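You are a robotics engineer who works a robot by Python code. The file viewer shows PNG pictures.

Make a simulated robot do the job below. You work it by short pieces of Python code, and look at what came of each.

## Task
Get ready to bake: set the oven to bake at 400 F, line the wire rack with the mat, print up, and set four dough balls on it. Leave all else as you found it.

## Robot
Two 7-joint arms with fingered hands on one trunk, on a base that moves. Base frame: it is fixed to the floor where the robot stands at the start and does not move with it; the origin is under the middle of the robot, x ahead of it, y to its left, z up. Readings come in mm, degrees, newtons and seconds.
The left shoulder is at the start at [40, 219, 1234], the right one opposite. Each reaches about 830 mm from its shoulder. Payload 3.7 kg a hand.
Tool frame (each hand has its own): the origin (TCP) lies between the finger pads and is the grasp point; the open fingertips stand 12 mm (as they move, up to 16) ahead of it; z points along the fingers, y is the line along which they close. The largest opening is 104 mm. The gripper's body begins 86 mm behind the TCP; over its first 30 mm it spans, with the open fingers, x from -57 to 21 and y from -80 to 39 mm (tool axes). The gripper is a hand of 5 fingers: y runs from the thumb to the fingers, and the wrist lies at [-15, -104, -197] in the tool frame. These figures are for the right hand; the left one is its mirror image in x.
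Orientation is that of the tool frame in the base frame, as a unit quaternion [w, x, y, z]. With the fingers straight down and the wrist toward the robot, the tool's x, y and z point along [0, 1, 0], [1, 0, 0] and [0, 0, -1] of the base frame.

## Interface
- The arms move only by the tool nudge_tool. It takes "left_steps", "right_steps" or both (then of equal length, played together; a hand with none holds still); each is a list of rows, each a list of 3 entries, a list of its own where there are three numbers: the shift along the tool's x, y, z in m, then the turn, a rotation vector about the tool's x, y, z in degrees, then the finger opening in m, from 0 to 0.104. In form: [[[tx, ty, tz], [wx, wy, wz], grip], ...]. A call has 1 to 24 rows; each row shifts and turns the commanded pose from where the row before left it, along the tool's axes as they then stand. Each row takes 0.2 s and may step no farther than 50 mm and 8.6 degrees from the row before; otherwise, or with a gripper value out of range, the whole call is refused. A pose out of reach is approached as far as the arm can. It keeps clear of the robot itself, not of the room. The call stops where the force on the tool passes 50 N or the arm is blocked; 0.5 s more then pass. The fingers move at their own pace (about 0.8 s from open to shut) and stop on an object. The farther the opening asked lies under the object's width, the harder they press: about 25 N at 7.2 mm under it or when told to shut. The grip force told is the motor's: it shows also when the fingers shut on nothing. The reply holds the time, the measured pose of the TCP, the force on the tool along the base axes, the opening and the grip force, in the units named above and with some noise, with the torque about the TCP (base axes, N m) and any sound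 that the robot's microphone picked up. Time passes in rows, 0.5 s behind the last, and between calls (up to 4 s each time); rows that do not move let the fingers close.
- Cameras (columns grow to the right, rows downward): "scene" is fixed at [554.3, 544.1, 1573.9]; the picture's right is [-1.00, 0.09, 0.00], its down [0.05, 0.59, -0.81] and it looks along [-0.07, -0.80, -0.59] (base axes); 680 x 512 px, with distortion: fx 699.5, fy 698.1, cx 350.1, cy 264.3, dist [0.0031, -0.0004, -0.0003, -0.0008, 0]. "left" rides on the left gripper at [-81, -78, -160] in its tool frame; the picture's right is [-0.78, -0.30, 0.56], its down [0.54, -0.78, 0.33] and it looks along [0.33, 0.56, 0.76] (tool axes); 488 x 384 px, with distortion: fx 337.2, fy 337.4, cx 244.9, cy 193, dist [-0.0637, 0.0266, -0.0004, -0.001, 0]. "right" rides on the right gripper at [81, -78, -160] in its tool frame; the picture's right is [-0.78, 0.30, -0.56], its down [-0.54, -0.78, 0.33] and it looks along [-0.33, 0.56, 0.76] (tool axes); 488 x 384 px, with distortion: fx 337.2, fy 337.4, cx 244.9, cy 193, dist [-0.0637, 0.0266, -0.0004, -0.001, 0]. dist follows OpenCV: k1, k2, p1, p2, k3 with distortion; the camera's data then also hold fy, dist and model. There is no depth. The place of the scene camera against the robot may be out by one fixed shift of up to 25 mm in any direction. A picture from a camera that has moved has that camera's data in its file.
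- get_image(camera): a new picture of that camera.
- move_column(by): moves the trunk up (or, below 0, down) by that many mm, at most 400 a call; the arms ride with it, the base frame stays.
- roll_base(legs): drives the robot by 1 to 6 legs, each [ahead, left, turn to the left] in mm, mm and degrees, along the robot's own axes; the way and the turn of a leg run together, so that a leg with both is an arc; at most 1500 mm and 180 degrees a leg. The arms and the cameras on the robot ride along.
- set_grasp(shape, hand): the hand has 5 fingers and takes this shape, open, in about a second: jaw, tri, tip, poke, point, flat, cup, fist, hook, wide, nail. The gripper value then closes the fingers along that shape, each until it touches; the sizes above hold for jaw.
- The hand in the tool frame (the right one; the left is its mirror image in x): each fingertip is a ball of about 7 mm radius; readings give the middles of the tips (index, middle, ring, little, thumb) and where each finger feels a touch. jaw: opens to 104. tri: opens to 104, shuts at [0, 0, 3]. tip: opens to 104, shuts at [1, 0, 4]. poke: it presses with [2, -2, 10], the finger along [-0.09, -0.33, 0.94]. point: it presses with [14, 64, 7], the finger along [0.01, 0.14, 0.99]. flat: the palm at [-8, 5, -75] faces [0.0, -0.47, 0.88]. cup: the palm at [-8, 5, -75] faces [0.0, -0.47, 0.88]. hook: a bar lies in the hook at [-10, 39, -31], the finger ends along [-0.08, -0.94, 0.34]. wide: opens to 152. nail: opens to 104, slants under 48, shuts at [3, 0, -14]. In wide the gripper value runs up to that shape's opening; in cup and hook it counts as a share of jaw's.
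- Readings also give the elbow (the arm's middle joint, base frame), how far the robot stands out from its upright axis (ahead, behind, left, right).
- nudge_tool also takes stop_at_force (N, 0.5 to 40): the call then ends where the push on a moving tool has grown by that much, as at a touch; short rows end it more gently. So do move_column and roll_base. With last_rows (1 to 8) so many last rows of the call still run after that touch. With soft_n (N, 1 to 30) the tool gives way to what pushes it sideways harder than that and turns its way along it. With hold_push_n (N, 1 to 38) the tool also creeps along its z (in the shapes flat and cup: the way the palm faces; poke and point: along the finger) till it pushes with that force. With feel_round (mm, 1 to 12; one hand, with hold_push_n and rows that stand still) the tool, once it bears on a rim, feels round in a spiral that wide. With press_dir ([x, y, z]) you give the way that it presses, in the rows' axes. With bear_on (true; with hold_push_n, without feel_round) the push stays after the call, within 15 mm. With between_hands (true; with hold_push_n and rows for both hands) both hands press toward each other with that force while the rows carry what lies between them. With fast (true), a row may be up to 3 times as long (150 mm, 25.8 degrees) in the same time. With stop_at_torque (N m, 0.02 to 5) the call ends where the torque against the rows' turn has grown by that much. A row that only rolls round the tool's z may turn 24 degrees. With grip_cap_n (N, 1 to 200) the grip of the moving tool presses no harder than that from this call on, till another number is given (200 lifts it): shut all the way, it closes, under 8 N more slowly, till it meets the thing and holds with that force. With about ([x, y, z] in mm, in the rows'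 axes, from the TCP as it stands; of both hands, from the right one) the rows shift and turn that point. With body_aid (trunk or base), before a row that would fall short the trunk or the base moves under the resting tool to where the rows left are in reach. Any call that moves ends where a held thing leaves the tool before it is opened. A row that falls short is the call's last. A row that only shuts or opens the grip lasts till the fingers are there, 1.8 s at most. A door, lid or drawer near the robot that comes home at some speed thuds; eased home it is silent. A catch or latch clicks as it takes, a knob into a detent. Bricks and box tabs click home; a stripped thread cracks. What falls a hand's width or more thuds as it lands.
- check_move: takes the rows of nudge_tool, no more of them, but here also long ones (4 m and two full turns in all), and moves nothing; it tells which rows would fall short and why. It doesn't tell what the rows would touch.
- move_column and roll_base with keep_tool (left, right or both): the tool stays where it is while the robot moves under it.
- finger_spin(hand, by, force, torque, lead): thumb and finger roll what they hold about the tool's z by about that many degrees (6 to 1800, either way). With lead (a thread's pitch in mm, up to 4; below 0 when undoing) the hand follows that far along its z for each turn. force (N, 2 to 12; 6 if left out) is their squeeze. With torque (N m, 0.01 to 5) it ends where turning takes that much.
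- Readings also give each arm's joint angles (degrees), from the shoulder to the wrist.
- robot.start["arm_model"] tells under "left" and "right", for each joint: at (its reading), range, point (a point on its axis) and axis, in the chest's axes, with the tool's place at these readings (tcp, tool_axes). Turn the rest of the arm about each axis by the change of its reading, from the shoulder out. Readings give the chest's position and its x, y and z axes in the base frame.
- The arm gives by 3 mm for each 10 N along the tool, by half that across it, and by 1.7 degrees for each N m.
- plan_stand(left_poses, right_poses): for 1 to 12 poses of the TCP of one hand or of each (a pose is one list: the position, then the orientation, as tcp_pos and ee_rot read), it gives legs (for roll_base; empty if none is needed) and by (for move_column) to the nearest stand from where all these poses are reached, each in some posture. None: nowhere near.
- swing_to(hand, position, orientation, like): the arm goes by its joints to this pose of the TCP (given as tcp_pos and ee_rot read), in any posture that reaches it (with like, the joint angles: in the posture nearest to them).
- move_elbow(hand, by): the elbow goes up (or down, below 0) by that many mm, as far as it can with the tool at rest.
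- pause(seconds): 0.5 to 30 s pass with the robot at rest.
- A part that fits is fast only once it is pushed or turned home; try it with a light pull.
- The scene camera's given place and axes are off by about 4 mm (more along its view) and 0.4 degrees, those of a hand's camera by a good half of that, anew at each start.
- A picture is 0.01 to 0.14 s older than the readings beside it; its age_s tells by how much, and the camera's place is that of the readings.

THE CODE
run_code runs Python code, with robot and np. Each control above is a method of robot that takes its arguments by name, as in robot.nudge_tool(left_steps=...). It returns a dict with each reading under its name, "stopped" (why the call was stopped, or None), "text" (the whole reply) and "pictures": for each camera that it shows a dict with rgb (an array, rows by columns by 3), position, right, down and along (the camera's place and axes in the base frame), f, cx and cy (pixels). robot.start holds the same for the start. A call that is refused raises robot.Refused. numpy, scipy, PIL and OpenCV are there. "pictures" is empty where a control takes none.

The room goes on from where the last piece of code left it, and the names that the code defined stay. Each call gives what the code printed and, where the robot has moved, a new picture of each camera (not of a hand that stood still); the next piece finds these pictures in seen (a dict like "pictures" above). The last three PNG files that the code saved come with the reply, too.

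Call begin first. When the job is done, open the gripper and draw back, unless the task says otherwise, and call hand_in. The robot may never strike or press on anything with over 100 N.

Request:
begin()

```text
The code runs in /workdir/runs/start0.
time: 0.0
left_tcp_pos: [587.7, -56.8, 1027.0]
left_ee_rot: [-0.001, 0.706, 0.708, 0.0]
left_force: [-0.9, 0.1, 1.0]
left_moment: [-0.01, -0.01, -0.01]
left_finger_gap: 103.6
left_grasp_force: 0.2
left_shape: jaw
left_fingertips: [[-6.2, 57.2, 2.6], [11.1, 58.7, 4.6], [27.0, 60.5, -0.2], [43.3, 56.6, -19.5], [-0.1, -58.8, 1.6]]
left_joint angles: [69.2, -0.3, -60.0, 74.1, 27.3, -91.6, 56.7]
left_elbow: [339.6, 200.3, 1130.4]
right_tcp_pos: [347.2, -422.2, 974.4]
right_ee_rot: [-0.001, 0.707, 0.707, 0.0]
right_force: [1.8, -0.8, -0.9]
right_moment: [0.01, 0.04, -0.03]
right_finger_gap: 103.5
right_grasp_force: 0.1
right_shape: jaw
right_fingertips: [[6.3, 58.3, 2.2], [-10.9, 59.9, 3.5], [-27.5, 58.8, -0.5], [-43.2, 56.3, -18.9], [-0.5, -59.3, 1.9]]
right_joint angles: [-9.1, 36.0, 37.5, 128.8, 50.0, -95.7, -0.9]
right_elbow: [15.4, -417.3, 982.8]
trunk travel left (down, up): [-471.0, 0.0]
robot x, y, heading: [0.2, 3.0, -0.0]
stands out: [664.0, 288.0, 280.0, 496.0]
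chest position: [2.9, -2.9, 1234.1]
chest axes: [[1.0, 0.0, -0.002], [0.0, 1.0, 0.002], [0.002, -0.002, 1.0]]
at 0 s; pictures: scene, right, left
```

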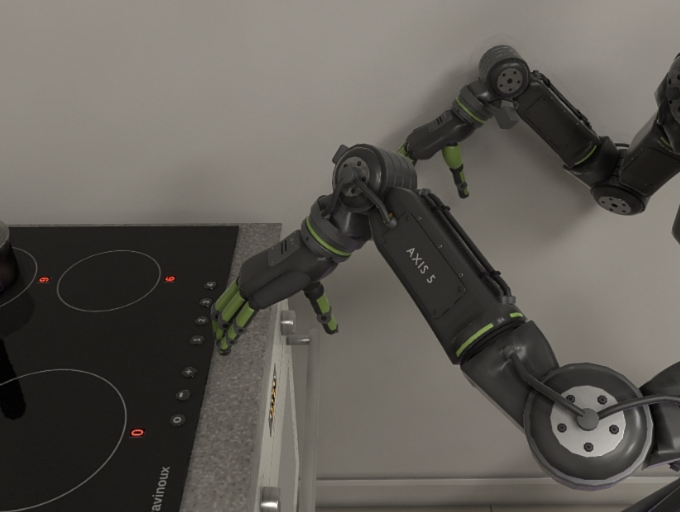

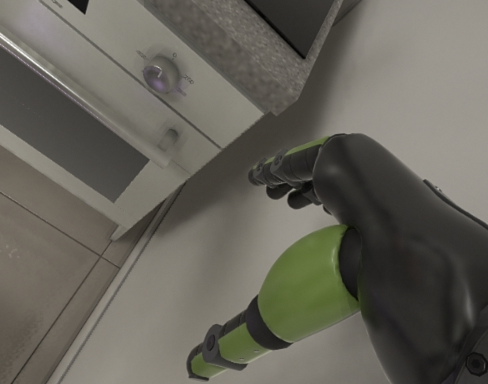

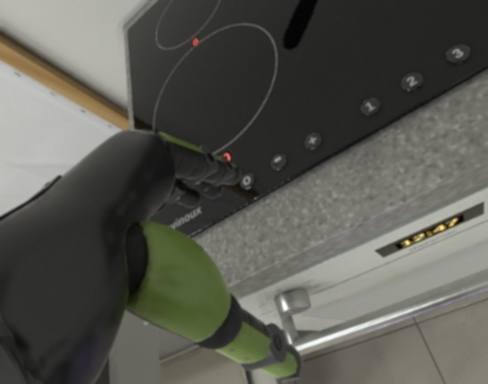

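```python
import pprint
s=robot.start
for k,v in s.items():
    if k=='pictures':
        for c,p in v.items():
            print(c,{a:(b if a!='rgb' else b.shape) for a,b in p.items()})
    elif k!='text': print(k,v)
print([m for m in dir(robot) if not m.startswith('_')])
```

```text
stopped None
time 0.0
left_tcp_pos [587.7, -56.8, 1027.0]
left_ee_rot [-0.001, 0.706, 0.708, 0.0]
left_force [-0.9, 0.1, 1.0]
left_moment [-0.01, -0.01, -0.01]
left_finger_gap 103.6
left_grasp_force 0.2
left_shape jaw
left_fingertips [[-6.2, 57.2, 2.6], [11.1, 58.7, 4.6], [27.0, 60.5, -0.2], [43.3, 56.6, -19.5], [-0.1, -58.8, 1.6]]
left_joint angles [69.2, -0.3, -60.0, 74.1, 27.3, -91.6, 56.7]
left_elbow [339.6, 200.3, 1130.4]
right_tcp_pos [347.2, -422.2, 974.4]
right_ee_rot [-0.001, 0.707, 0.707, 0.0]
right_force [1.8, -0.8, -0.9]
right_moment [0.01, 0.04, -0.03]
right_finger_gap 103.5
right_grasp_force 0.1
right_shape jaw
right_fingertips [[6.3, 58.3, 2.2], [-10.9, 59.9, 3.5], [-27.5, 58.8, -0.5], [-43.2, 56.3, -18.9], [-0.5, -59.3, 1.9]]
right_joint angles [-9.1, 36.0, 37.5, 128.8, 50.0, -95.7, -0.9]
right_elbow [15.4, -417.3, 982.8]
trunk travel left (down, up) [-471.0, 0.0]
robot x, y, heading [0.2, 3.0, -0.0]
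stands out [664.0, 288.0, 280.0, 496.0]
chest position [2.9, -2.9, 1234.1]
chest axes [[1.0, 0.0, -0.002], [0.0, 1.0, 0.002], [0.002, -0.002, 1.0]]
scene {'position': array([ 554.3,  544.1, 1573.9]), 'right': array([-0.9961,  0.088 ,  0.    ]), 'down': array([ 0.052 ,  0.5887, -0.8066]), 'along': array([-0.071 , -0.8035, -0.591 ]), 'f': 699.5, 'cx': 350.1, 'cy': 264.3, 'fy': 698.1, 'dist': array([ 0.0031, -0.0004, -0.0003, -0.0008,  0.    ]), 'model': 'radial', 'age_s': 0.042, 'rgb': (512, 680, 3)}
right {'position': array([ 268.6, -341.4, 1133.5]), 'right': array([ 0.296 , -0.7768,  0.5559]), 'down': array([-0.7771, -0.5343, -0.3327]), 'along': array([ 0.5555, -0.3335, -0.7618]), 'f': 337.2, 'cx': 244.9, 'cy': 193.0, 'fy': 337.4, 'dist': array([-0.0637,  0.0266, -0.0004, -0.001 ,  0.    ]), 'model': 'radial', 'age_s': 0.05, 'rgb': (384, 488, 3)}
left {'position': array([ 509.9, -138.5, 1185.2]), 'right': array([-0.2955, -0.7761, -0.5571]), 'down': array([-0.777 ,  0.5345, -0.3325]), 'along': array([ 0.5558,  0.3346, -0.761 ]), 'f': 337.2, 'cx': 244.9, 'cy': 193.0, 'fy': 337.4, 'dist': array([-0.0637,  0.0266, -0.0004, -0.001 ,  0.    ]), 'model': 'radial', 'age_s': 0.022, 'rgb': (384, 488, 3)}
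arm_model {'left': {'at': [69.25, -0.33, -60.04, 74.09, 27.33, -91.57, 56.72], 'range': [[-66.0, 170.0], [-23.0, 147.0], [-147.0, 147.0], [2.0, 144.0], [-164.0, 164.0], [-115.0, 115.0], [-172.0, 172.0]], 'point': [[37.5, 153.0, 0.4], [37.5, 221.6, 0.2], [126.6, 221.0, -33.3], [337.8, 202.2, -102.1], [394.3, 128.7, -78.1], [478.2, -37.3, -7.2], [511.5, -37.5, -51.0]], 'axis': [[0.0, -1.0, 0.002], [0.3525, 0.0018, 0.9358], [-0.9358, 0.0064, 0.3525], [-0.308, -0.501, -0.8087], [-0.4214, 0.834, -0.3562], [-0.6653, -0.5512, -0.5036], [-0.6046, 0.0019, 0.7966]], 'slides': [False, False, False, False, False, False, False], 'tcp': [583.3, -52.9, -204.1], 'tool_axes': [[-0.0011, 1.0, -0.0033], [1.0, 0.0012, 0.0034], [0.0034, -0.0033, -1.0]]}, 'right': {'at': [-9.07, 36.04, 37.51, 128.78, 49.96, -95.67, -0.93], 'range': [[-66.0, 170.0], [-23.0, 147.0], [-147.0, 147.0], [2.0, 144.0], [-164.0, 164.0], [-115.0, 115.0], [-172.0, 172.0]], 'point': [[37.5, -148.2, 1.0], [37.5, -216.7, 1.1], [25.5, -272.9, -74.8], [14.4, -413.7, -247.3], [91.6, -430.3, -193.1], [237.6, -433.1, -57.7], [270.8, -433.3, -101.6]], 'axis': [[0.0, -1.0, 0.002], [-0.9878, 0.0003, 0.1556], [-0.1258, -0.5899, -0.7976], [-0.5288, -0.6404, 0.557], [0.7331, -0.014, 0.68], [-0.0128, -0.9999, -0.0068], [0.6043, -0.0023, -0.7968]], 'slides': [False, False, False, False, False, False, False], 'tcp': [342.6, -418.7, -254.7], 'tool_axes': [[-0.0001, 1.0, -0.003], [1.0, 0.0001, 0.0031], [0.0031, -0.003, -1.0]]}}
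['Refused', 'start']
at 0 s; pictures: none, as the robot has not moved
```

```python
import cv2, os
from PIL import Image
from scipy.spatial.transform import Rotation as Ro
np.set_printoptions(precision=3,suppress=True,linewidth=160)
ST=dict(robot.start)
def upd(r):
    global ST
    for k,v in r.items():
        if k not in('pictures',): ST[k]=v
    return r
def q2R(q): return Ro.from_quat([q[1],q[2],q[3],q[0]]).as_matrix()
def R2q(R):
    x,y,z,w=Ro.from_matrix(R).as_quat(); return [float(w),float(x),float(y),float(z)]
def pose(h): return np.array(ST[h+'_tcp_pos'],float), q2R(ST[h+'_ee_rot'])
def unit(v): v=np.array(v,float); return v/np.linalg.norm(v)
def ray(p,u,v):
    K=np.array([[p['f'],0,p['cx']],[0,p.get('fy',p['f']),p['cy']],[0,0,1]])
    x=cv2.undistortPointsIter(np.array([[[u,v]]],float),K,np.array(p['dist'],float),None,None,(3,50,1e-9))[0,0]
    return np.array(p['position'],float), unit(x[0]*np.array(p['right'])+x[1]*np.array(p['down'])+np.array(p['along']))
def onplane(p,u,v,val,ax=2):
    o,d=ray(p,u,v); return o+d*(val-o[ax])/d[ax]
def proj(p,X):
    X=np.atleast_2d(np.array(X,float))-np.array(p['position'])
    C=np.stack([X@np.array(p['right']),X@np.array(p['down']),X@np.array(p['along'])],1)
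    K=np.array([[p['f'],0,p['cx']],[0,p.get('fy',p['f']),p['cy']],[0,0,1]])
    uv=cv2.projectPoints(C,np.zeros(3),np.zeros(3),K,np.array(p['dist'],float))[0][:,0]
    return uv
def tri(*obs):
    A=np.zeros((3,3));b=np.zeros(3);rs=[]
    for p,u,v in obs:
        o,d=ray(p,u,v);M=np.eye(3)-np.outer(d,d);A+=M;b+=M@o;rs.append((o,M))
    X=np.linalg.solve(A,b)
    return X,[round(float(np.linalg.norm(M@(X-o))),1) for o,M in rs]
def show(p,name,box=None,sc=2,gamma=1.0,rot=0):
    im=p['rgb'] if isinstance(p,dict) else p
    if box: im=im[box[1]:box[3],box[0]:box[2]]
    im=cv2.resize(np.ascontiguousarray(im),None,fx=sc,fy=sc,interpolation=cv2.INTER_CUBIC)
    if gamma!=1: im=(255*(im/255.)**gamma).astype(np.uint8)
    I=Image.fromarray(im)
    if rot: I=I.rotate(rot,expand=True)
    I.save(name+'.png')
def img(c):
    r=robot.get_image(camera=c); upd(r); return r['pictures'][c]
P0=robot.start['pictures']
show(P0['scene'],'a',sc=2,gamma=.8);show(P0['right'],'b',sc=2,gamma=.8);show(P0['left'],'c',sc=2,gamma=.8)
```

```text
at 0 s; pictures: a.png, b.png, c.png
```

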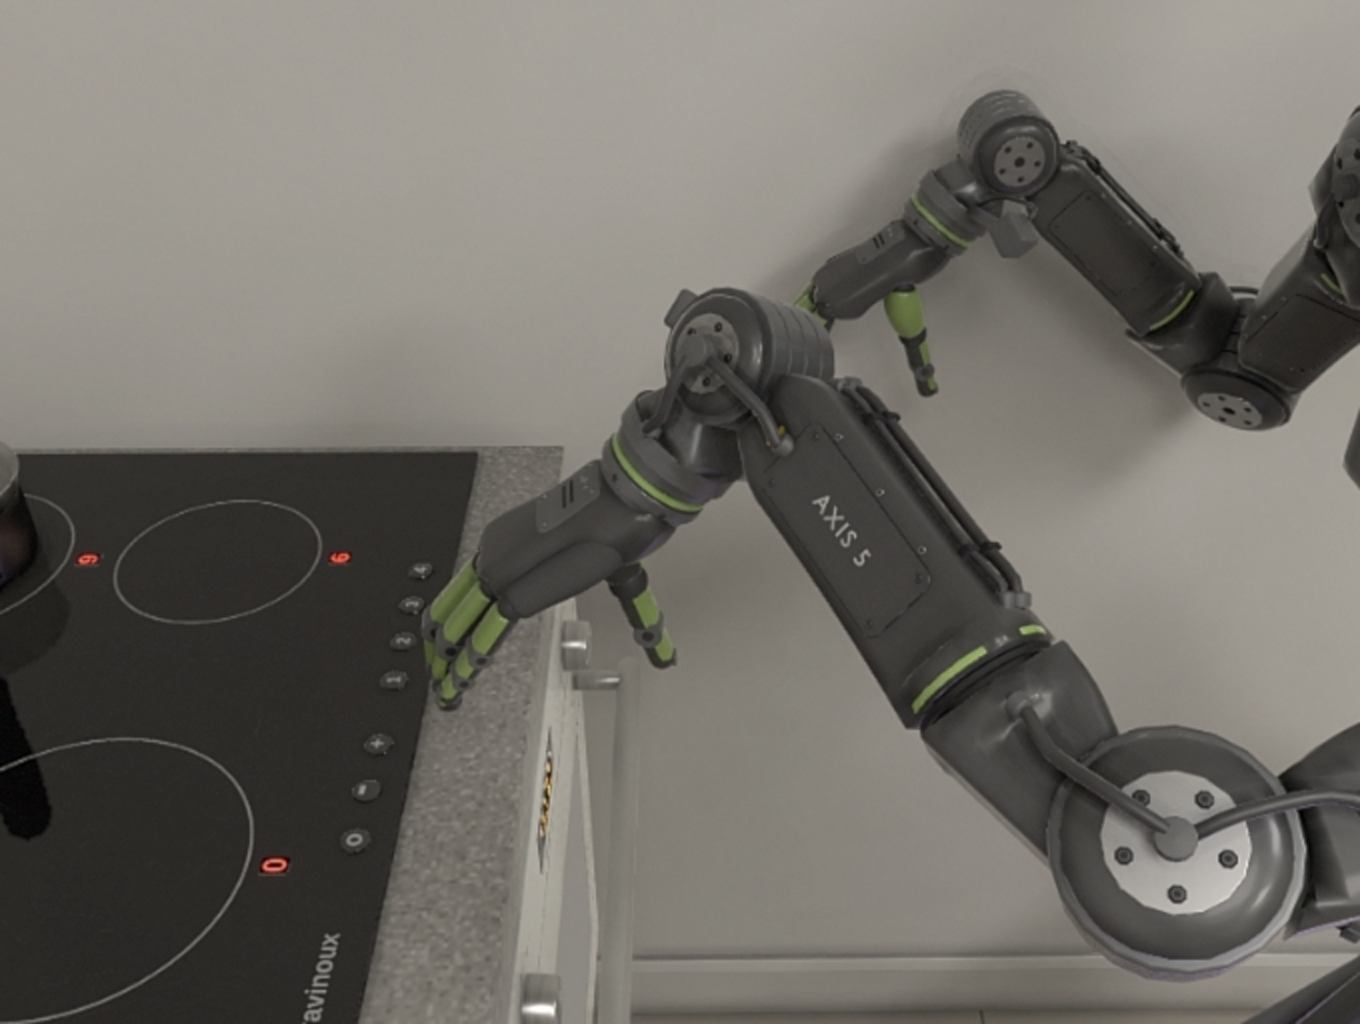

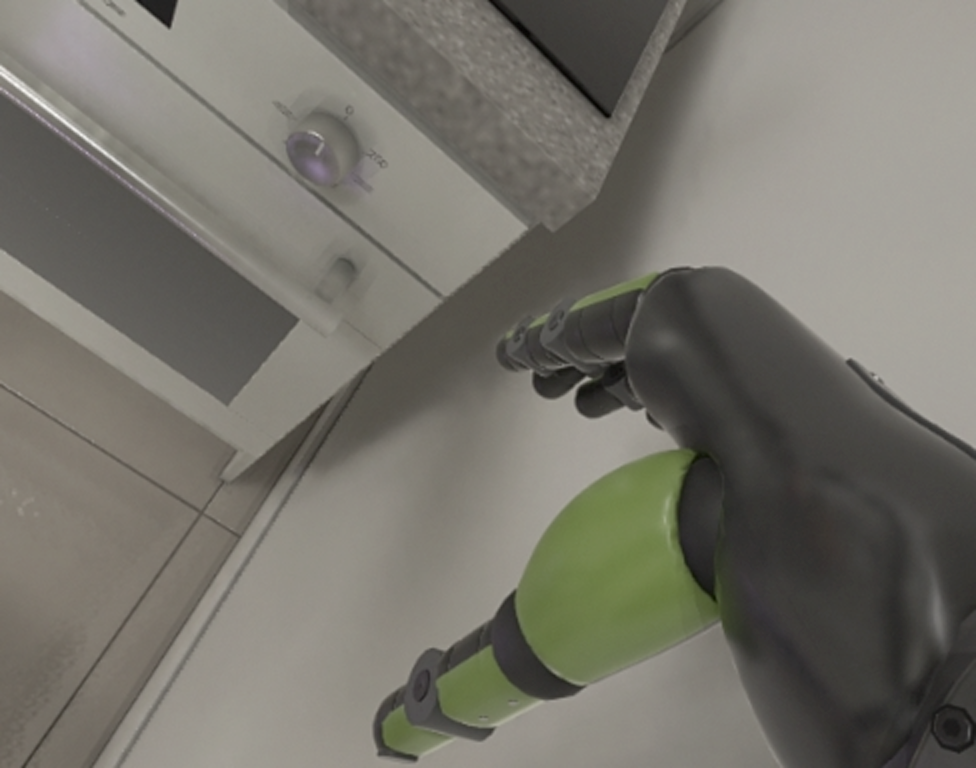

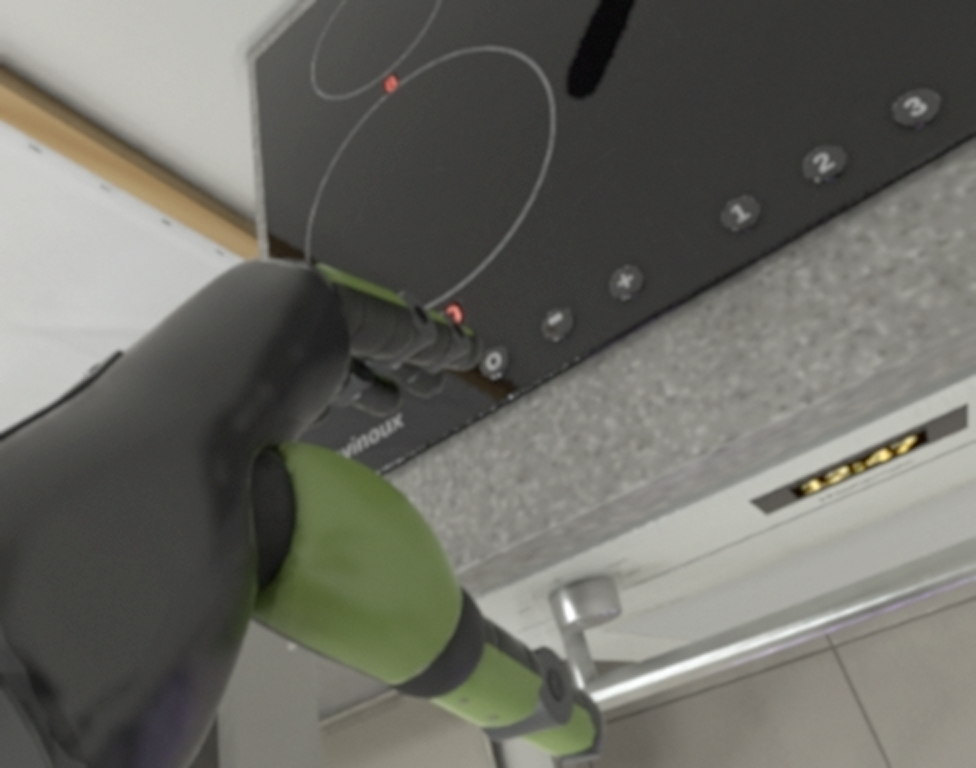

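```python
GR={'left':0.104,'right':0.104}
def mkrows(p0,R0,p1,R1,g,step=45,astep=8,n=None):
    rv=Ro.from_matrix(R0.T@R1).as_rotvec(degrees=True)
    if n is None: n=int(max(1,np.ceil(np.linalg.norm(p1-p0)/step),np.ceil(np.linalg.norm(rv)/astep)))
    rows=[];R=R0.copy();d=(p1-p0)/n
    for i in range(n):
        rows.append([[float(a) for a in R.T@d/1000],[float(a) for a in rv/n],float(g)])
        R=R@Ro.from_rotvec(rv/n,degrees=True).as_matrix()
    return rows
def brief(r,h=None):
    for hh in ([h] if h else ['left','right']):
        print(hh,'pos',ST[hh+'_tcp_pos'],'q',ST[hh+'_ee_rot'],'F',ST[hh+'_force'],'gap',ST[hh+'_finger_gap'],'gf',ST[hh+'_grasp_force'],'J',ST[hh+'_joint angles'])
    if r.get('stopped'): print('STOPPED',r['stopped'])
    std=('time','left_','right_','trunk','robot x','stands','chest')
    for l in r['text'].split('\n'):
        if l.strip() and not l.startswith(std): print('  >',l)
def nudge(h,rows,**kw):
    r=upd(robot.nudge_tool(**{h+'_steps':rows},**kw)); GR[h]=rows[-1][2]; return r
def go(h,p=None,R=None,g=None,step=45,astep=8,quiet=False,**kw):
    p0,R0=pose(h)
    p1=p0 if p is None else np.array(p,float); R1=R0 if R is None else R
    g=GR[h] if g is None else g
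    rows=mkrows(p0,R0,p1,R1,g,step,astep)
    for i in range(0,len(rows),24):
        r=nudge(h,rows[i:i+24],**kw)
        if r['stopped']: break
    if not quiet:
        brief(r,h)
        pe,Re=pose(h); print('   err',pe-p1,round(np.degrees(Ro.from_matrix(Re.T@R1).magnitude()),1))
    return r
def chk(h,p,R,step=45):
    p0,R0=pose(h)
    rows=mkrows(p0,R0,np.array(p,float),R,GR[h],n=8)
    r=robot.check_move(**{h+'_steps':rows}); return r['text']
RD=np.array([[0,1,0],[1,0,0],[0,0,-1.]]).T
def rot(ax,deg):
    a={'x':[1,0,0],'y':[0,1,0],'z':[0,0,1]}[ax] if isinstance(ax,str) else unit(ax)
    return Ro.from_rotvec(np.array(a,float)*deg,degrees=True).as_matrix()
CAM={}
for h in('left','right'):
    p,R=pose(h);c=P0[h]
    CAM[h]=(R.T@(c['position']-p),R.T@np.stack([c['right'],c['down'],c['along']],1))
    print(CAM[h])
print(chk('left',[450,250,1200],rot('z',45)@RD))
```

```text
(array([ -81.256,  -78.254, -158.205]), array([[-0.776,  0.536,  0.332],
       [-0.297, -0.775,  0.558],
       [ 0.556,  0.334,  0.761]]))
(array([  81.025,  -78.825, -158.874]), array([[-0.776, -0.535, -0.335],
       [ 0.295, -0.777,  0.557],
       [-0.557,  0.333,  0.761]]))
every row is in reach
left fingertips at the last pose, as now bent (base frame): [[494.0, 288.0, 1197.0], [483.0, 301.0, 1196.0], [472.0, 314.0, 1200.0], [459.0, 322.0, 1219.0], [407.0, 210.0, 1198.0]]
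at 0 s; pictures: scene
```

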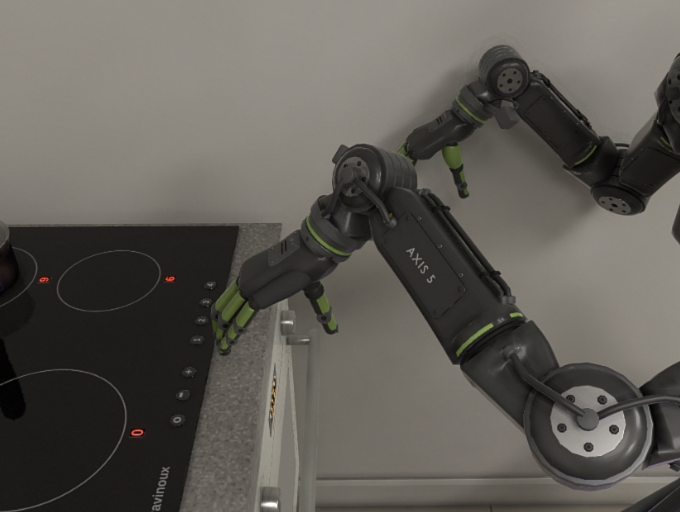

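```python
r=go('left',[480,120,1130],rot('z',35)@RD)
```

```text
left pos [480.3, 118.7, 1130.7] q [0.0, 0.464, 0.886, -0.003] F [0.0, -0.5, 0.3] gap 103.8 gf 0.1 J [97.0, 29.1, -79.8, 109.6, 64.4, -114.2, 105.6]
  > left joints allow a turn about the tool's z of: [240.0, -100.0]
   err [ 0.3 -1.3  0.7] 0.4
at 2 s; pictures: scene, left
```

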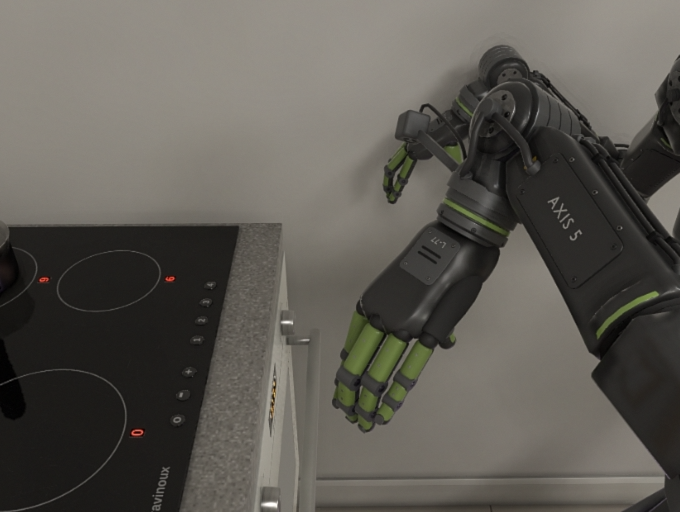

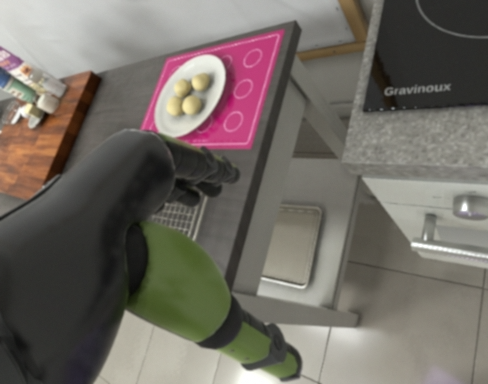

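```python
A1=seen['left']
show(A1,'a',sc=2)
def camR(h,along,roll_down=(0,0,-1)):
    # tool rotation so that the camera looks along 'along' with picture-down closest to roll_down
    a=unit(along); d=np.array(roll_down,float); d=unit(d-a*(d@a)); r=np.cross(d,a)
    return np.stack([r,d,a],1)@np.linalg.inv(CAM[h][1])
def orth(R):
    u,s,v=np.linalg.svd(R); return u@v
R1=rot('z',60)@RD@rot('x',-20)
print(R1)
print(chk('left',[500,330,1230],R1))
```

```text
[[-0.866  0.47   0.171]
 [ 0.5    0.814  0.296]
 [ 0.     0.342 -0.94 ]]
every row is in reach
left fingertips at the last pose, as now bent (base frame): [[530.0, 378.0, 1247.0], [516.0, 387.0, 1247.0], [501.0, 395.0, 1251.0], [483.0, 394.0, 1268.0], [470.0, 285.0, 1208.0]]
at 2 s; pictures: scene, a.png
```

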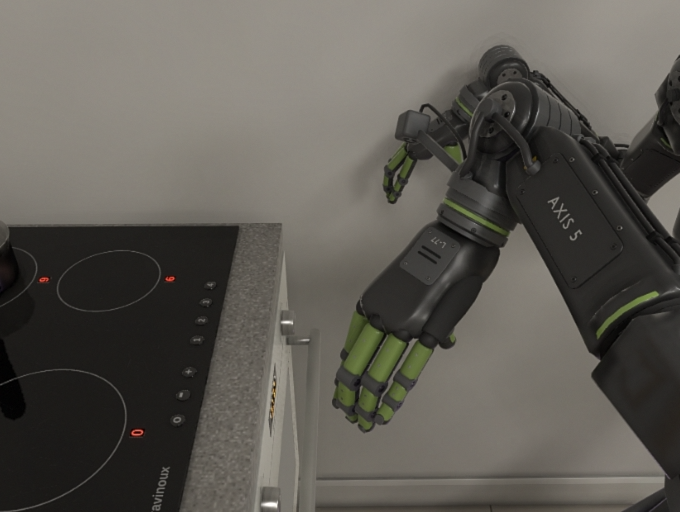

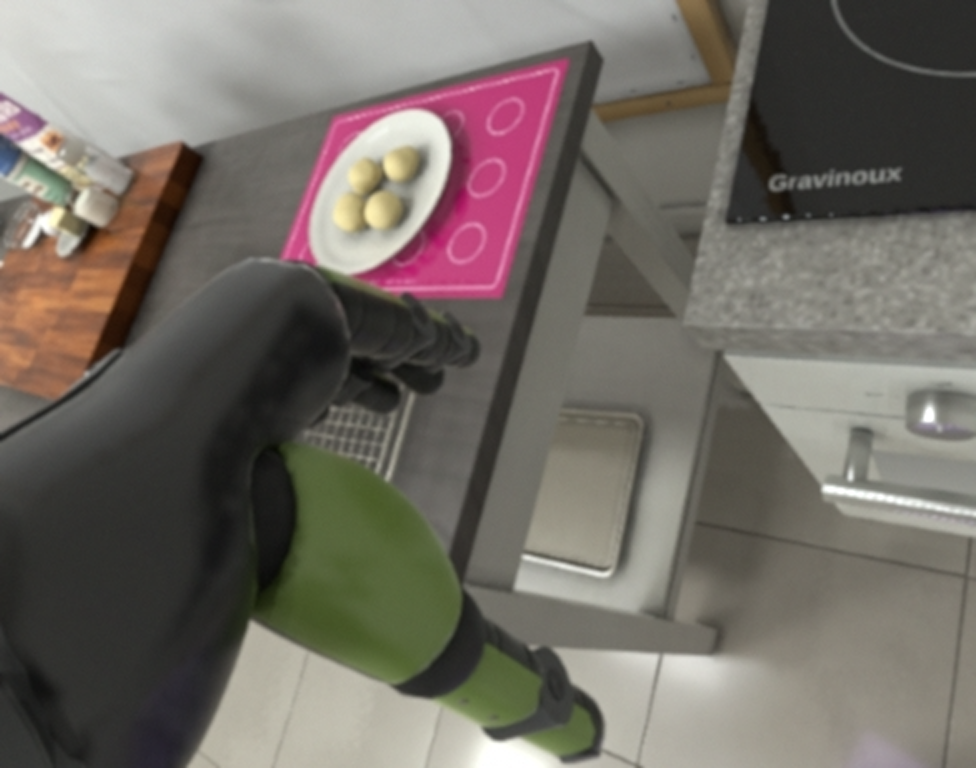

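```python
r=go('left',[430,380,1150],rot('z',70)@RD)
A2=img('left'); show(A2,'a',sc=2)
```

```text
left pos [426.1, 383.6, 1150.4] q [-0.001, 0.173, 0.985, 0.003] F [-0.1, -0.2, 0.0] gap 103.8 gf 0.0 J [128.0, 63.7, -113.7, 115.2, 74.9, -109.5, 111.7]
  > left joints allow a turn about the tool's z of: [250.0, -80.0]
   err [-3.9  3.6  0.4] 0.4
at 4 s; pictures: scene, left, a.png
```

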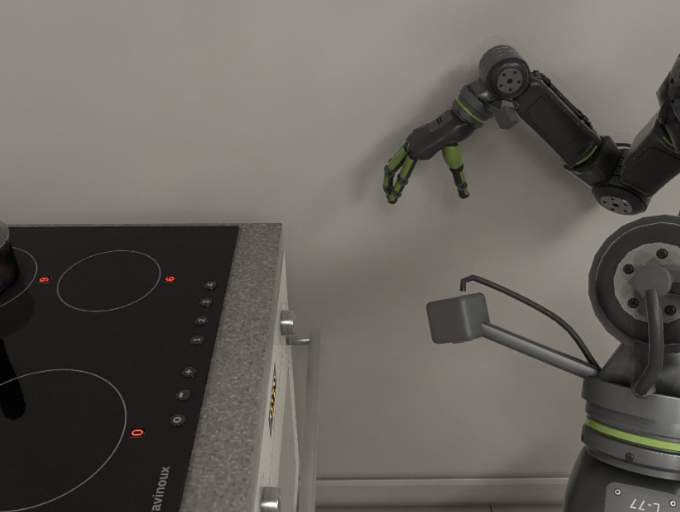

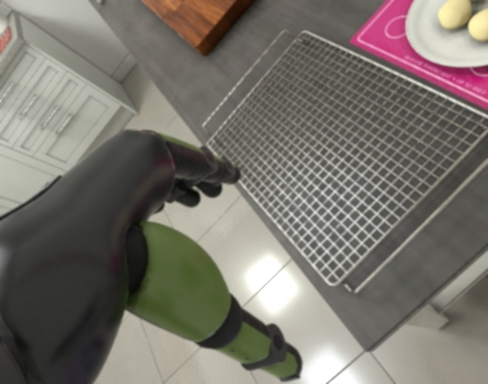

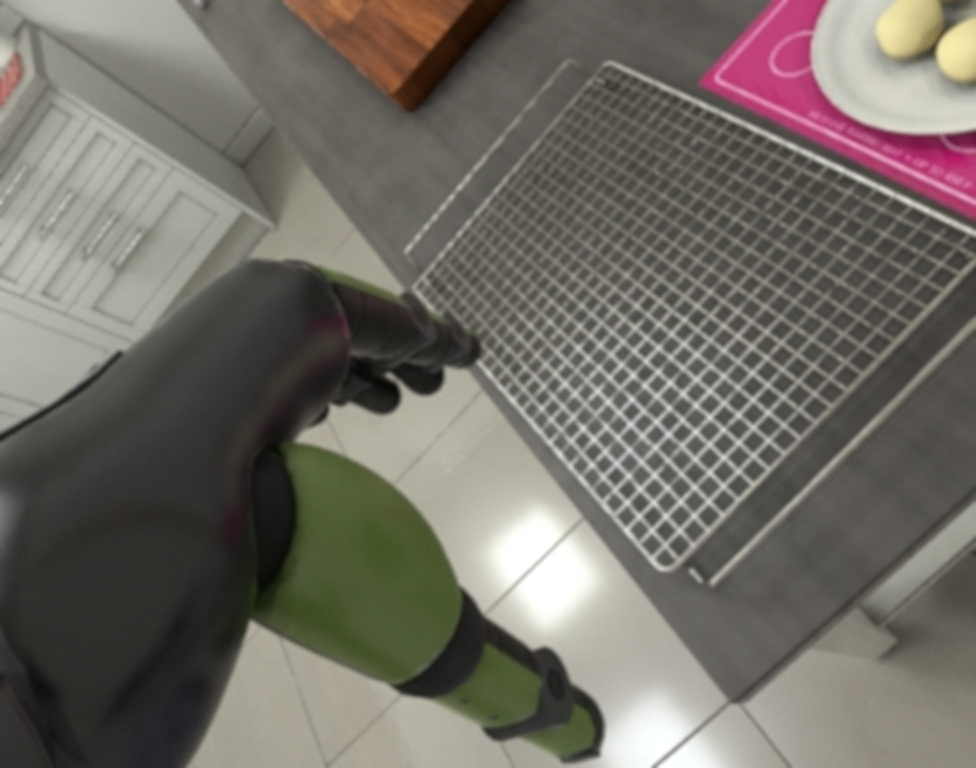

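```python
r=go('left',[520,480,1150],rot('z',35)@RD)
A3=img('left'); show(A3,'a',sc=2)
r=go('left',[600,640,1150],rot('z',35)@RD)
A4=img('left'); show(A4,'b',sc=2)
```

```text
left pos [521.0, 480.7, 1149.2] q [0.003, 0.458, 0.889, -0.002] F [0.2, 0.7, -0.6] gap 103.8 gf 0.0 J [126.5, 69.9, -115.8, 91.3, 71.9, -76.8, 56.4]
  > left joints allow a turn about the tool's z of: [110.0, -110.0]
   err [ 1.   0.7 -0.8] 0.6
left pos [601.2, 637.8, 1150.7] q [0.001, 0.463, 0.886, 0.002] F [-1.2, -0.2, 0.2] gap 103.8 gf 0.1 J [108.1, 49.1, -107.0, 24.4, 91.7, -62.4, 10.0]
  > left joints allow a turn about the tool's z of: [10.0, -30.0]
   err [ 1.2 -2.2  0.7] 0.3
at 8 s; pictures: scene, left, a.png, b.png
```

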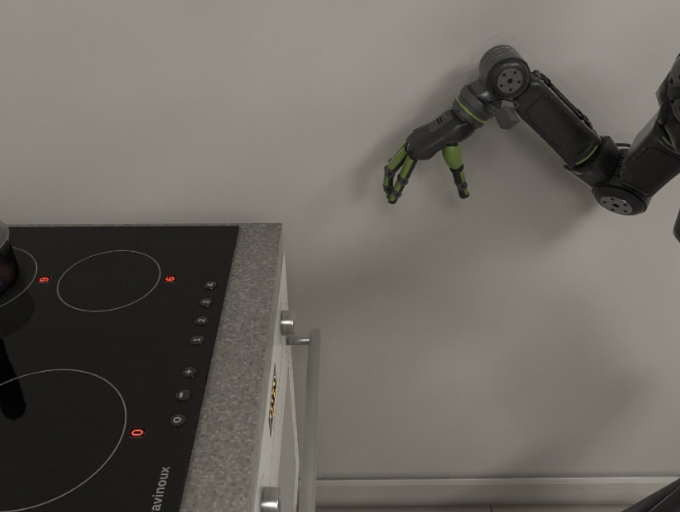

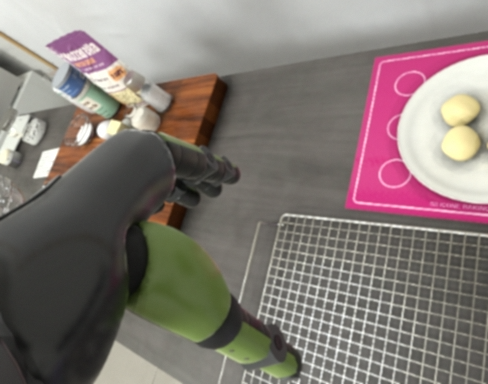

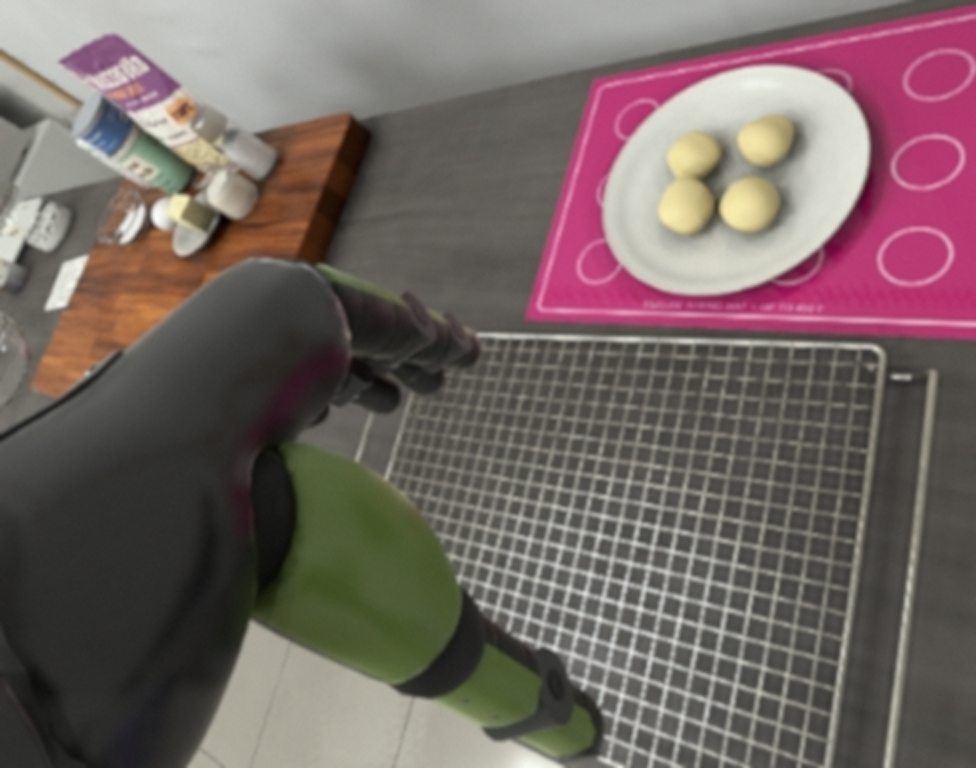

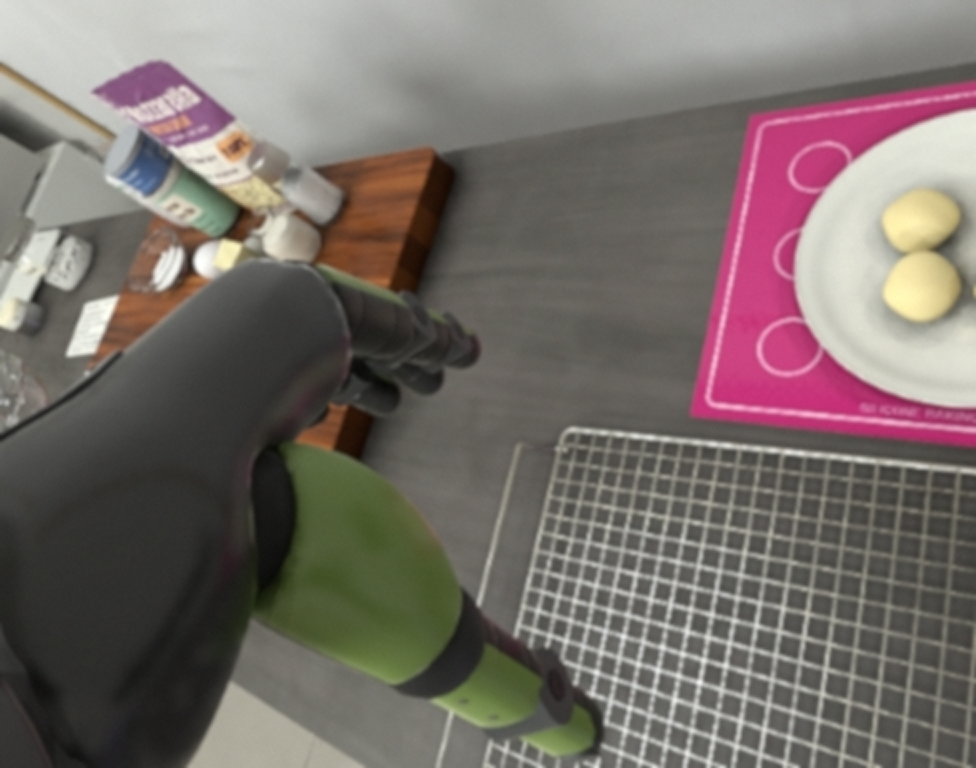

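```python
def t2(*obs): return tri(*[(p,u/2-.25,v/2-.25) for p,u,v in obs])
print('mat FL',t2((A2,700,83),(A3,527,318),(A4,691,415)))
print('mat BL',t2((A1,333,117),(A3,593,80),(A4,750,116)))
print('rack BL',t2((A2,607,63),(A4,567,430)))
print('foot BL',t2((A2,570,61),(A4,520,445)))
print('board',t2((A1,183,142),(A3,350,113),(A4,432,148)))
print('board bottom',t2((A1,201,158),(A3,371,135),(A4,454,171)))
print('ball FL',t2((A1,351,213),(A2,910,26),(A3,686,206),(A4,922,286)))
print('ball BL',t2((A1,365,175),(A3,694,156),(A4,921,220)))
print('ball FR',t2((A1,384,211),(A3,751,204)))
print('ball BR',t2((A1,402,163),(A3,766,140)))
print('table FR',t2((A1,449,555),(A2,735,700)))
def ortho(p,z,x0,x1,y0,y1,res=1.0):
    xs=np.arange(x1,x0,-res);ys=np.arange(y1,y0,-res)
    X,Y=np.meshgrid(xs,ys,indexing='ij')
    Pn=np.stack([X.ravel(),Y.ravel(),np.full(X.size,z)],1)-p['position']
    c=np.stack([Pn@p['right'],Pn@p['down'],Pn@p['along']],1)
    x=c[:,0]/c[:,2];y=c[:,1]/c[:,2];r2=x*x+y*y;k1,k2,p1,p2,k3=p['dist']
    f=1+k1*r2+k2*r2*r2
    u=p['f']*(x*f+2*p1*x*y+p2*(r2+2*x*x))+p['cx'];v=p.get('fy',p['f'])*(y*f+p1*(r2+2*y*y)+2*p2*x*y)+p['cy']
    bad=(c[:,2]<1)|(r2>1.3);u[bad]=-10;v[bad]=-10
    return cv2.remap(p['rgb'],u.reshape(X.shape).astype(np.float32),v.reshape(X.shape).astype(np.float32),cv2.INTER_CUBIC)
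def grid(im,x0,x1,y0,y1,res=1.0,st=100):
    im=im.copy()
    for x in np.arange(np.ceil(x0/st)*st,x1,st):
        r=int((x1-x)/res);ov=im.copy();cv2.line(ov,(0,r),(im.shape[1],r),(0,255,255),1);im=cv2.addWeighted(ov,.4,im,.6,0);cv2.putText(im,str(int(x)),(2,r-2),0,.4,(255,255,0),1)
    for y in np.arange(np.ceil(y0/st)*st,y1,st):
        c=int((y1-y)/res);ov=im.copy();cv2.line(ov,(c,0),(c,im.shape[0]),(0,255,255),1);im=cv2.addWeighted(ov,.4,im,.6,0);cv2.putText(im,str(int(y)),(c+2,12),0,.4,(255,255,0),1)
    return im
def top(p,z,box,name,res=1.0,st=100):
    Image.fromarray(grid(ortho(p,z,*box,res),*box,res,st)).save(name+'.png')
```

```text
mat FL (array([721.901, 696.155, 858.842]), [1.3, 1.1, 0.3])
mat BL (array([973.362, 675.493, 862.579]), [0.3, 0.6, 0.3])
rack BL (array([699.16 , 782.971, 880.812]), [1.8, 1.8])
foot BL (array([683.422, 816.038, 890.095]), [1.3, 1.3])
board (array([992.377, 990.922, 897.504]), [0.3, 0.8, 0.9])
board bottom (array([981.38 , 981.062, 867.163]), [0.6, 2.1, 1.8])
ball FL (array([798.251, 553.19 , 884.045]), [0.3, 1.5, 0.3, 1.3])
ball BL (array([848.289, 554.422, 879.652]), [0.6, 0.7, 0.1])
ball FR (array([794.045, 504.818, 881.641]), [0.4, 0.4])
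ball BR (array([851.286, 499.592, 879.644]), [0.7, 0.7])
table FR (array([428.813, 327.092, 915.02 ]), [45.4, 45.4])
at 8 s; pictures: none, as the robot has not moved
```

```python
box=(300,1100,200,1200)
top(A1,860,box,'a');top(A2,860,box,'b');top(A3,860,box,'c')
```

```text
at 8 s; pictures: a.png, b.png, c.png
```

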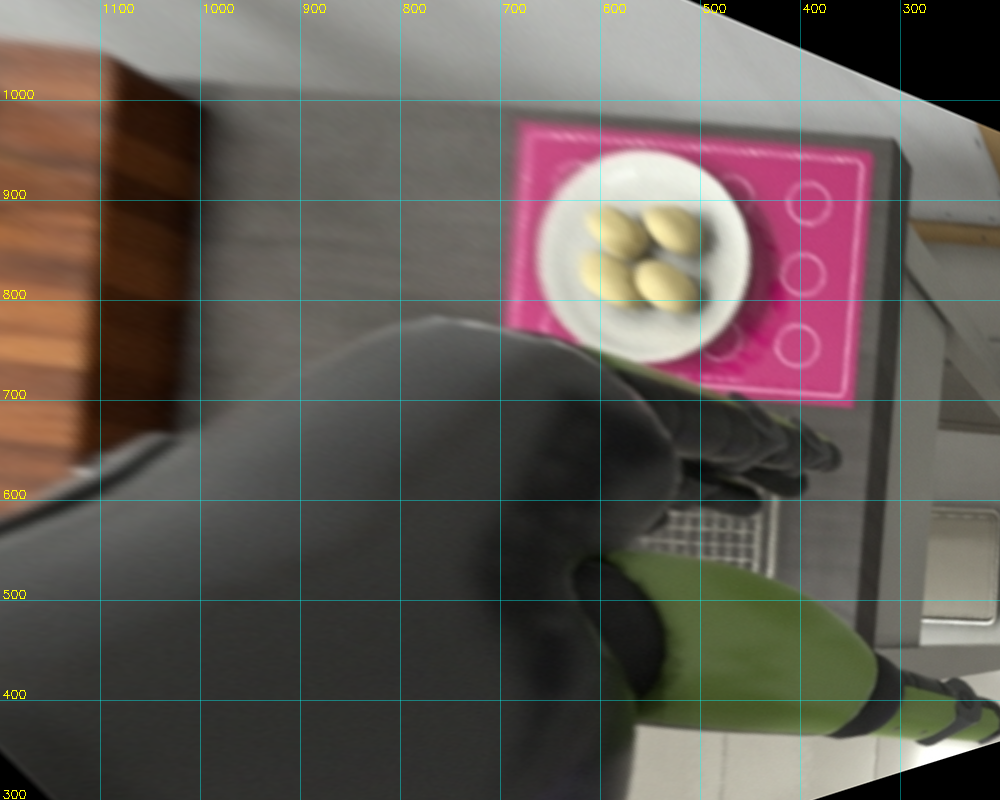

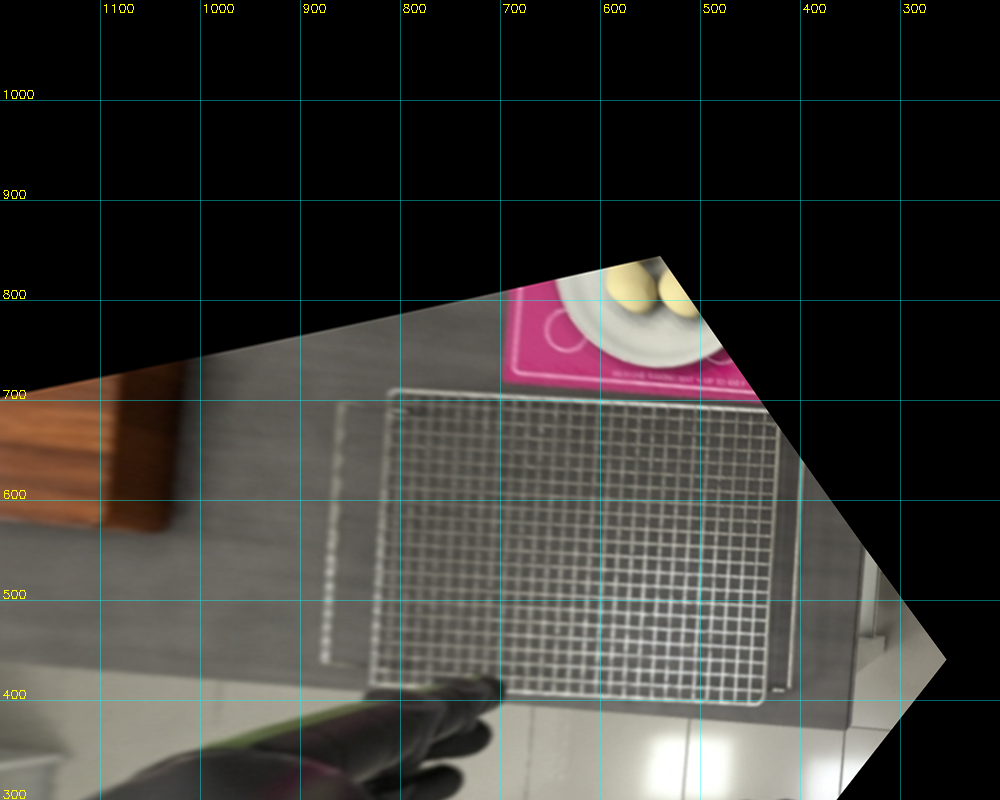

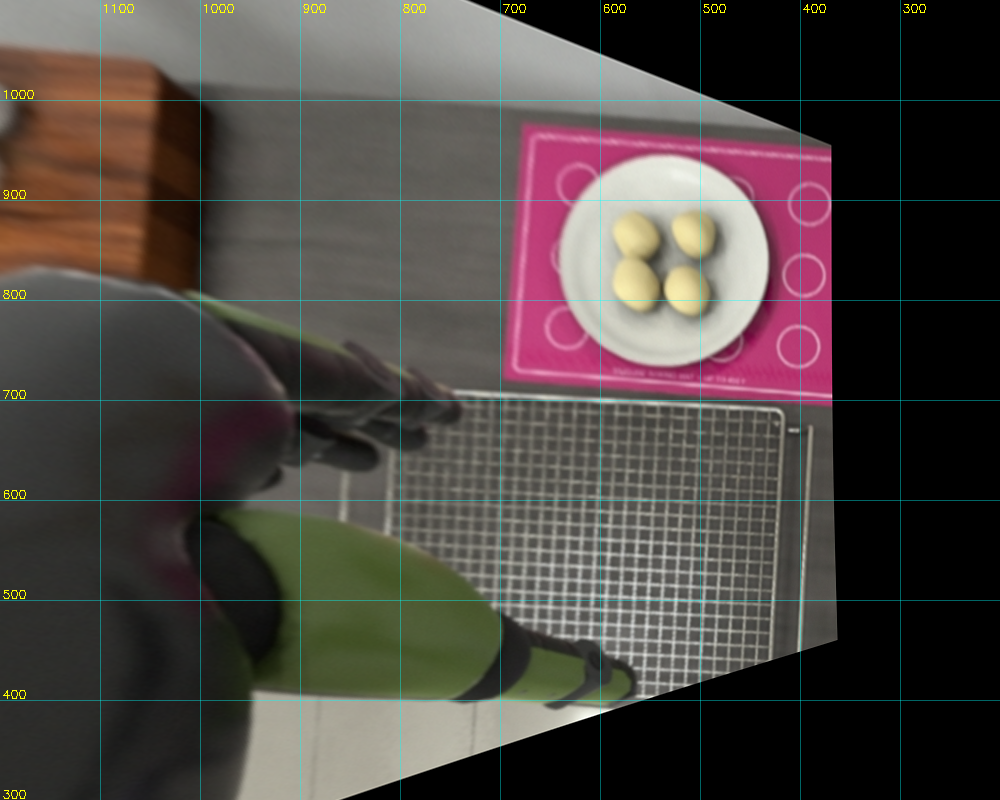

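```python
S0=P0['scene']
print('R knob face',t2((S0,588,645),(P0['right'],310,157)))
print('L knob face',t2((S0,558,1000),(P0['left'],590,612)))
print('L knob',t2((S0,541,1000),(P0['left'],586,600),(A1,942,412)))
print('counter corner R',t2((S0,562,447),(P0['right'],598,193)))
print('hob corner R',t2((S0,477,452),(P0['right'],611,117)))
print('key O',t2((S0,355,840),(P0['left'],492,361)))
print('key 3',t2((S0,411,605),(P0['left'],916,106)))
print('handle end R',t2((S0,629,660),(P0['right'],332,328)))
print('counter corner L',onplane(A1,690/2,325/2,910))
```

```text
R knob face (array([ 565.977, -320.522,  821.405]), [5.7, 5.7])
L knob face (array([599.603,  11.419, 826.795]), [3.8, 3.8])
L knob (array([607.88 ,  15.2  , 827.842]), [2.9, 5.3, 6.5])
counter corner R (array([ 581.153, -458.737,  922.778]), [6.7, 6.7])
hob corner R (array([ 651.88 , -452.203,  923.548]), [8.8, 8.8])
key O (array([708.537, -33.193, 932.124]), [1.2, 1.2])
key 3 (array([ 689.184, -241.493,  938.629]), [3.9, 3.9])
handle end R (array([ 530.194, -393.093,  737.171]), [7.3, 7.3])
counter corner L [634.516 154.962 910.   ]
at 8 s; pictures: none, as the robot has not moved
```

```python
for u,v in [(80,768),(238,536),(300,440),(232,482)]: print(onplane(P0['right'],u/2,v/2,0))
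for u,v in [(640,1010),(1200,1010)]: print(onplane(S0,u/2,v/2,0))
r=go('left',[480,330,1130],rot('z',10)@RD)
R1=rot('z',-25)@RD@rot('x',-35)
print(R1, R1@CAM['left'][1])
print(chk('left',[420,120,930],R1))
```

```text
[ 195.149 -479.653    0.   ]
[ 560.21  -515.359    0.   ]
[ 759.175 -529.423    0.   ]
[ 633.524 -463.877    0.   ]
[ 535.617 -550.332    0.   ]
[-186.562 -486.259    0.   ]
left pos [478.3, 330.4, 1129.1] q [-0.001, 0.644, 0.765, -0.002] F [-0.1, 0.5, -0.1] gap 103.8 gf 0.1 J [125.2, 70.4, -112.9, 114.9, 74.7, -72.9, 56.2]
  > left joints allow a turn about the tool's z of: [190.0, -140.0]
   err [-1.7  0.4 -0.9] 0.3
[[ 0.423  0.742  0.52 ]
 [ 0.906 -0.346 -0.242]
 [ 0.     0.574 -0.819]] [[-0.259 -0.175  0.95 ]
 [-0.735  0.673 -0.077]
 [-0.626 -0.718 -0.303]]
every row is in reach
left fingertips at the last pose, as now bent (base frame): [[463.0, 94.0, 961.0], [472.0, 109.0, 961.0], [478.0, 125.0, 965.0], [472.0, 144.0, 979.0], [379.0, 141.0, 895.0]]
at 11 s; pictures: scene, left
```

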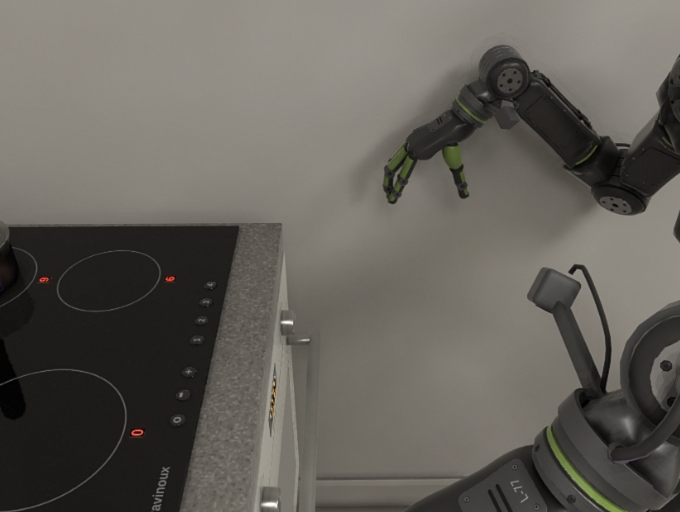

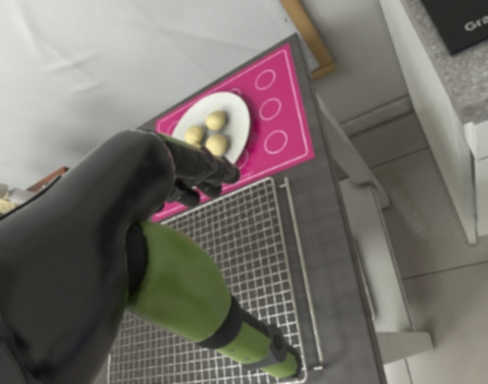

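```python
r=upd(robot.roll_base(legs=[[0,150,0]])); print(r['text'])
```

```text
time: 12.7
left_tcp_pos: [478.5, 483.2, 1131.4]
left_ee_rot: [-0.001, 0.643, 0.766, -0.003]
left_force: [1.2, -0.6, 0.5]
left_moment: [0.0, -0.02, 0.04]
left_finger_gap: 103.8
left_grasp_force: 0.0
left_shape: jaw
left_fingertips: [[-6.2, 57.2, 2.6], [11.1, 58.7, 4.6], [27.0, 60.5, -0.2], [43.3, 56.6, -19.5], [-0.1, -58.8, 1.6]]
left_joint angles: [125.2, 70.5, -112.8, 115.0, 74.8, -72.9, 56.1]
left_elbow: [143.6, 663.2, 1298.7]
right_tcp_pos: [346.0, -270.4, 977.0]
right_ee_rot: [0.0, 0.707, 0.708, -0.001]
right_force: [0.5, -0.1, 0.3]
right_moment: [-0.01, 0.0, 0.03]
right_finger_gap: 103.5
right_grasp_force: 0.0
right_shape: jaw
right_fingertips: [[6.3, 58.3, 2.2], [-10.9, 59.9, 3.5], [-27.5, 58.8, -0.5], [-43.2, 56.3, -18.9], [-0.5, -59.3, 1.9]]
right_joint angles: [-8.9, 36.1, 37.3, 128.4, 49.9, -95.6, -1.1]
right_elbow: [17.9, -266.3, 986.5]
trunk travel left (down, up): [-472.0, 0.0]
robot x, y, heading: [-3.8, 148.9, 0.1]
stands out: [553.0, 288.0, 585.0, 493.0]
chest position: [1.5, 151.3, 1233.9]
chest axes: [[1.0, 0.0014, -0.0011], [-0.0014, 1.0, -0.0008], [0.0011, 0.0008, 1.0]]
at 13 s; pictures: scene, right, left
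```

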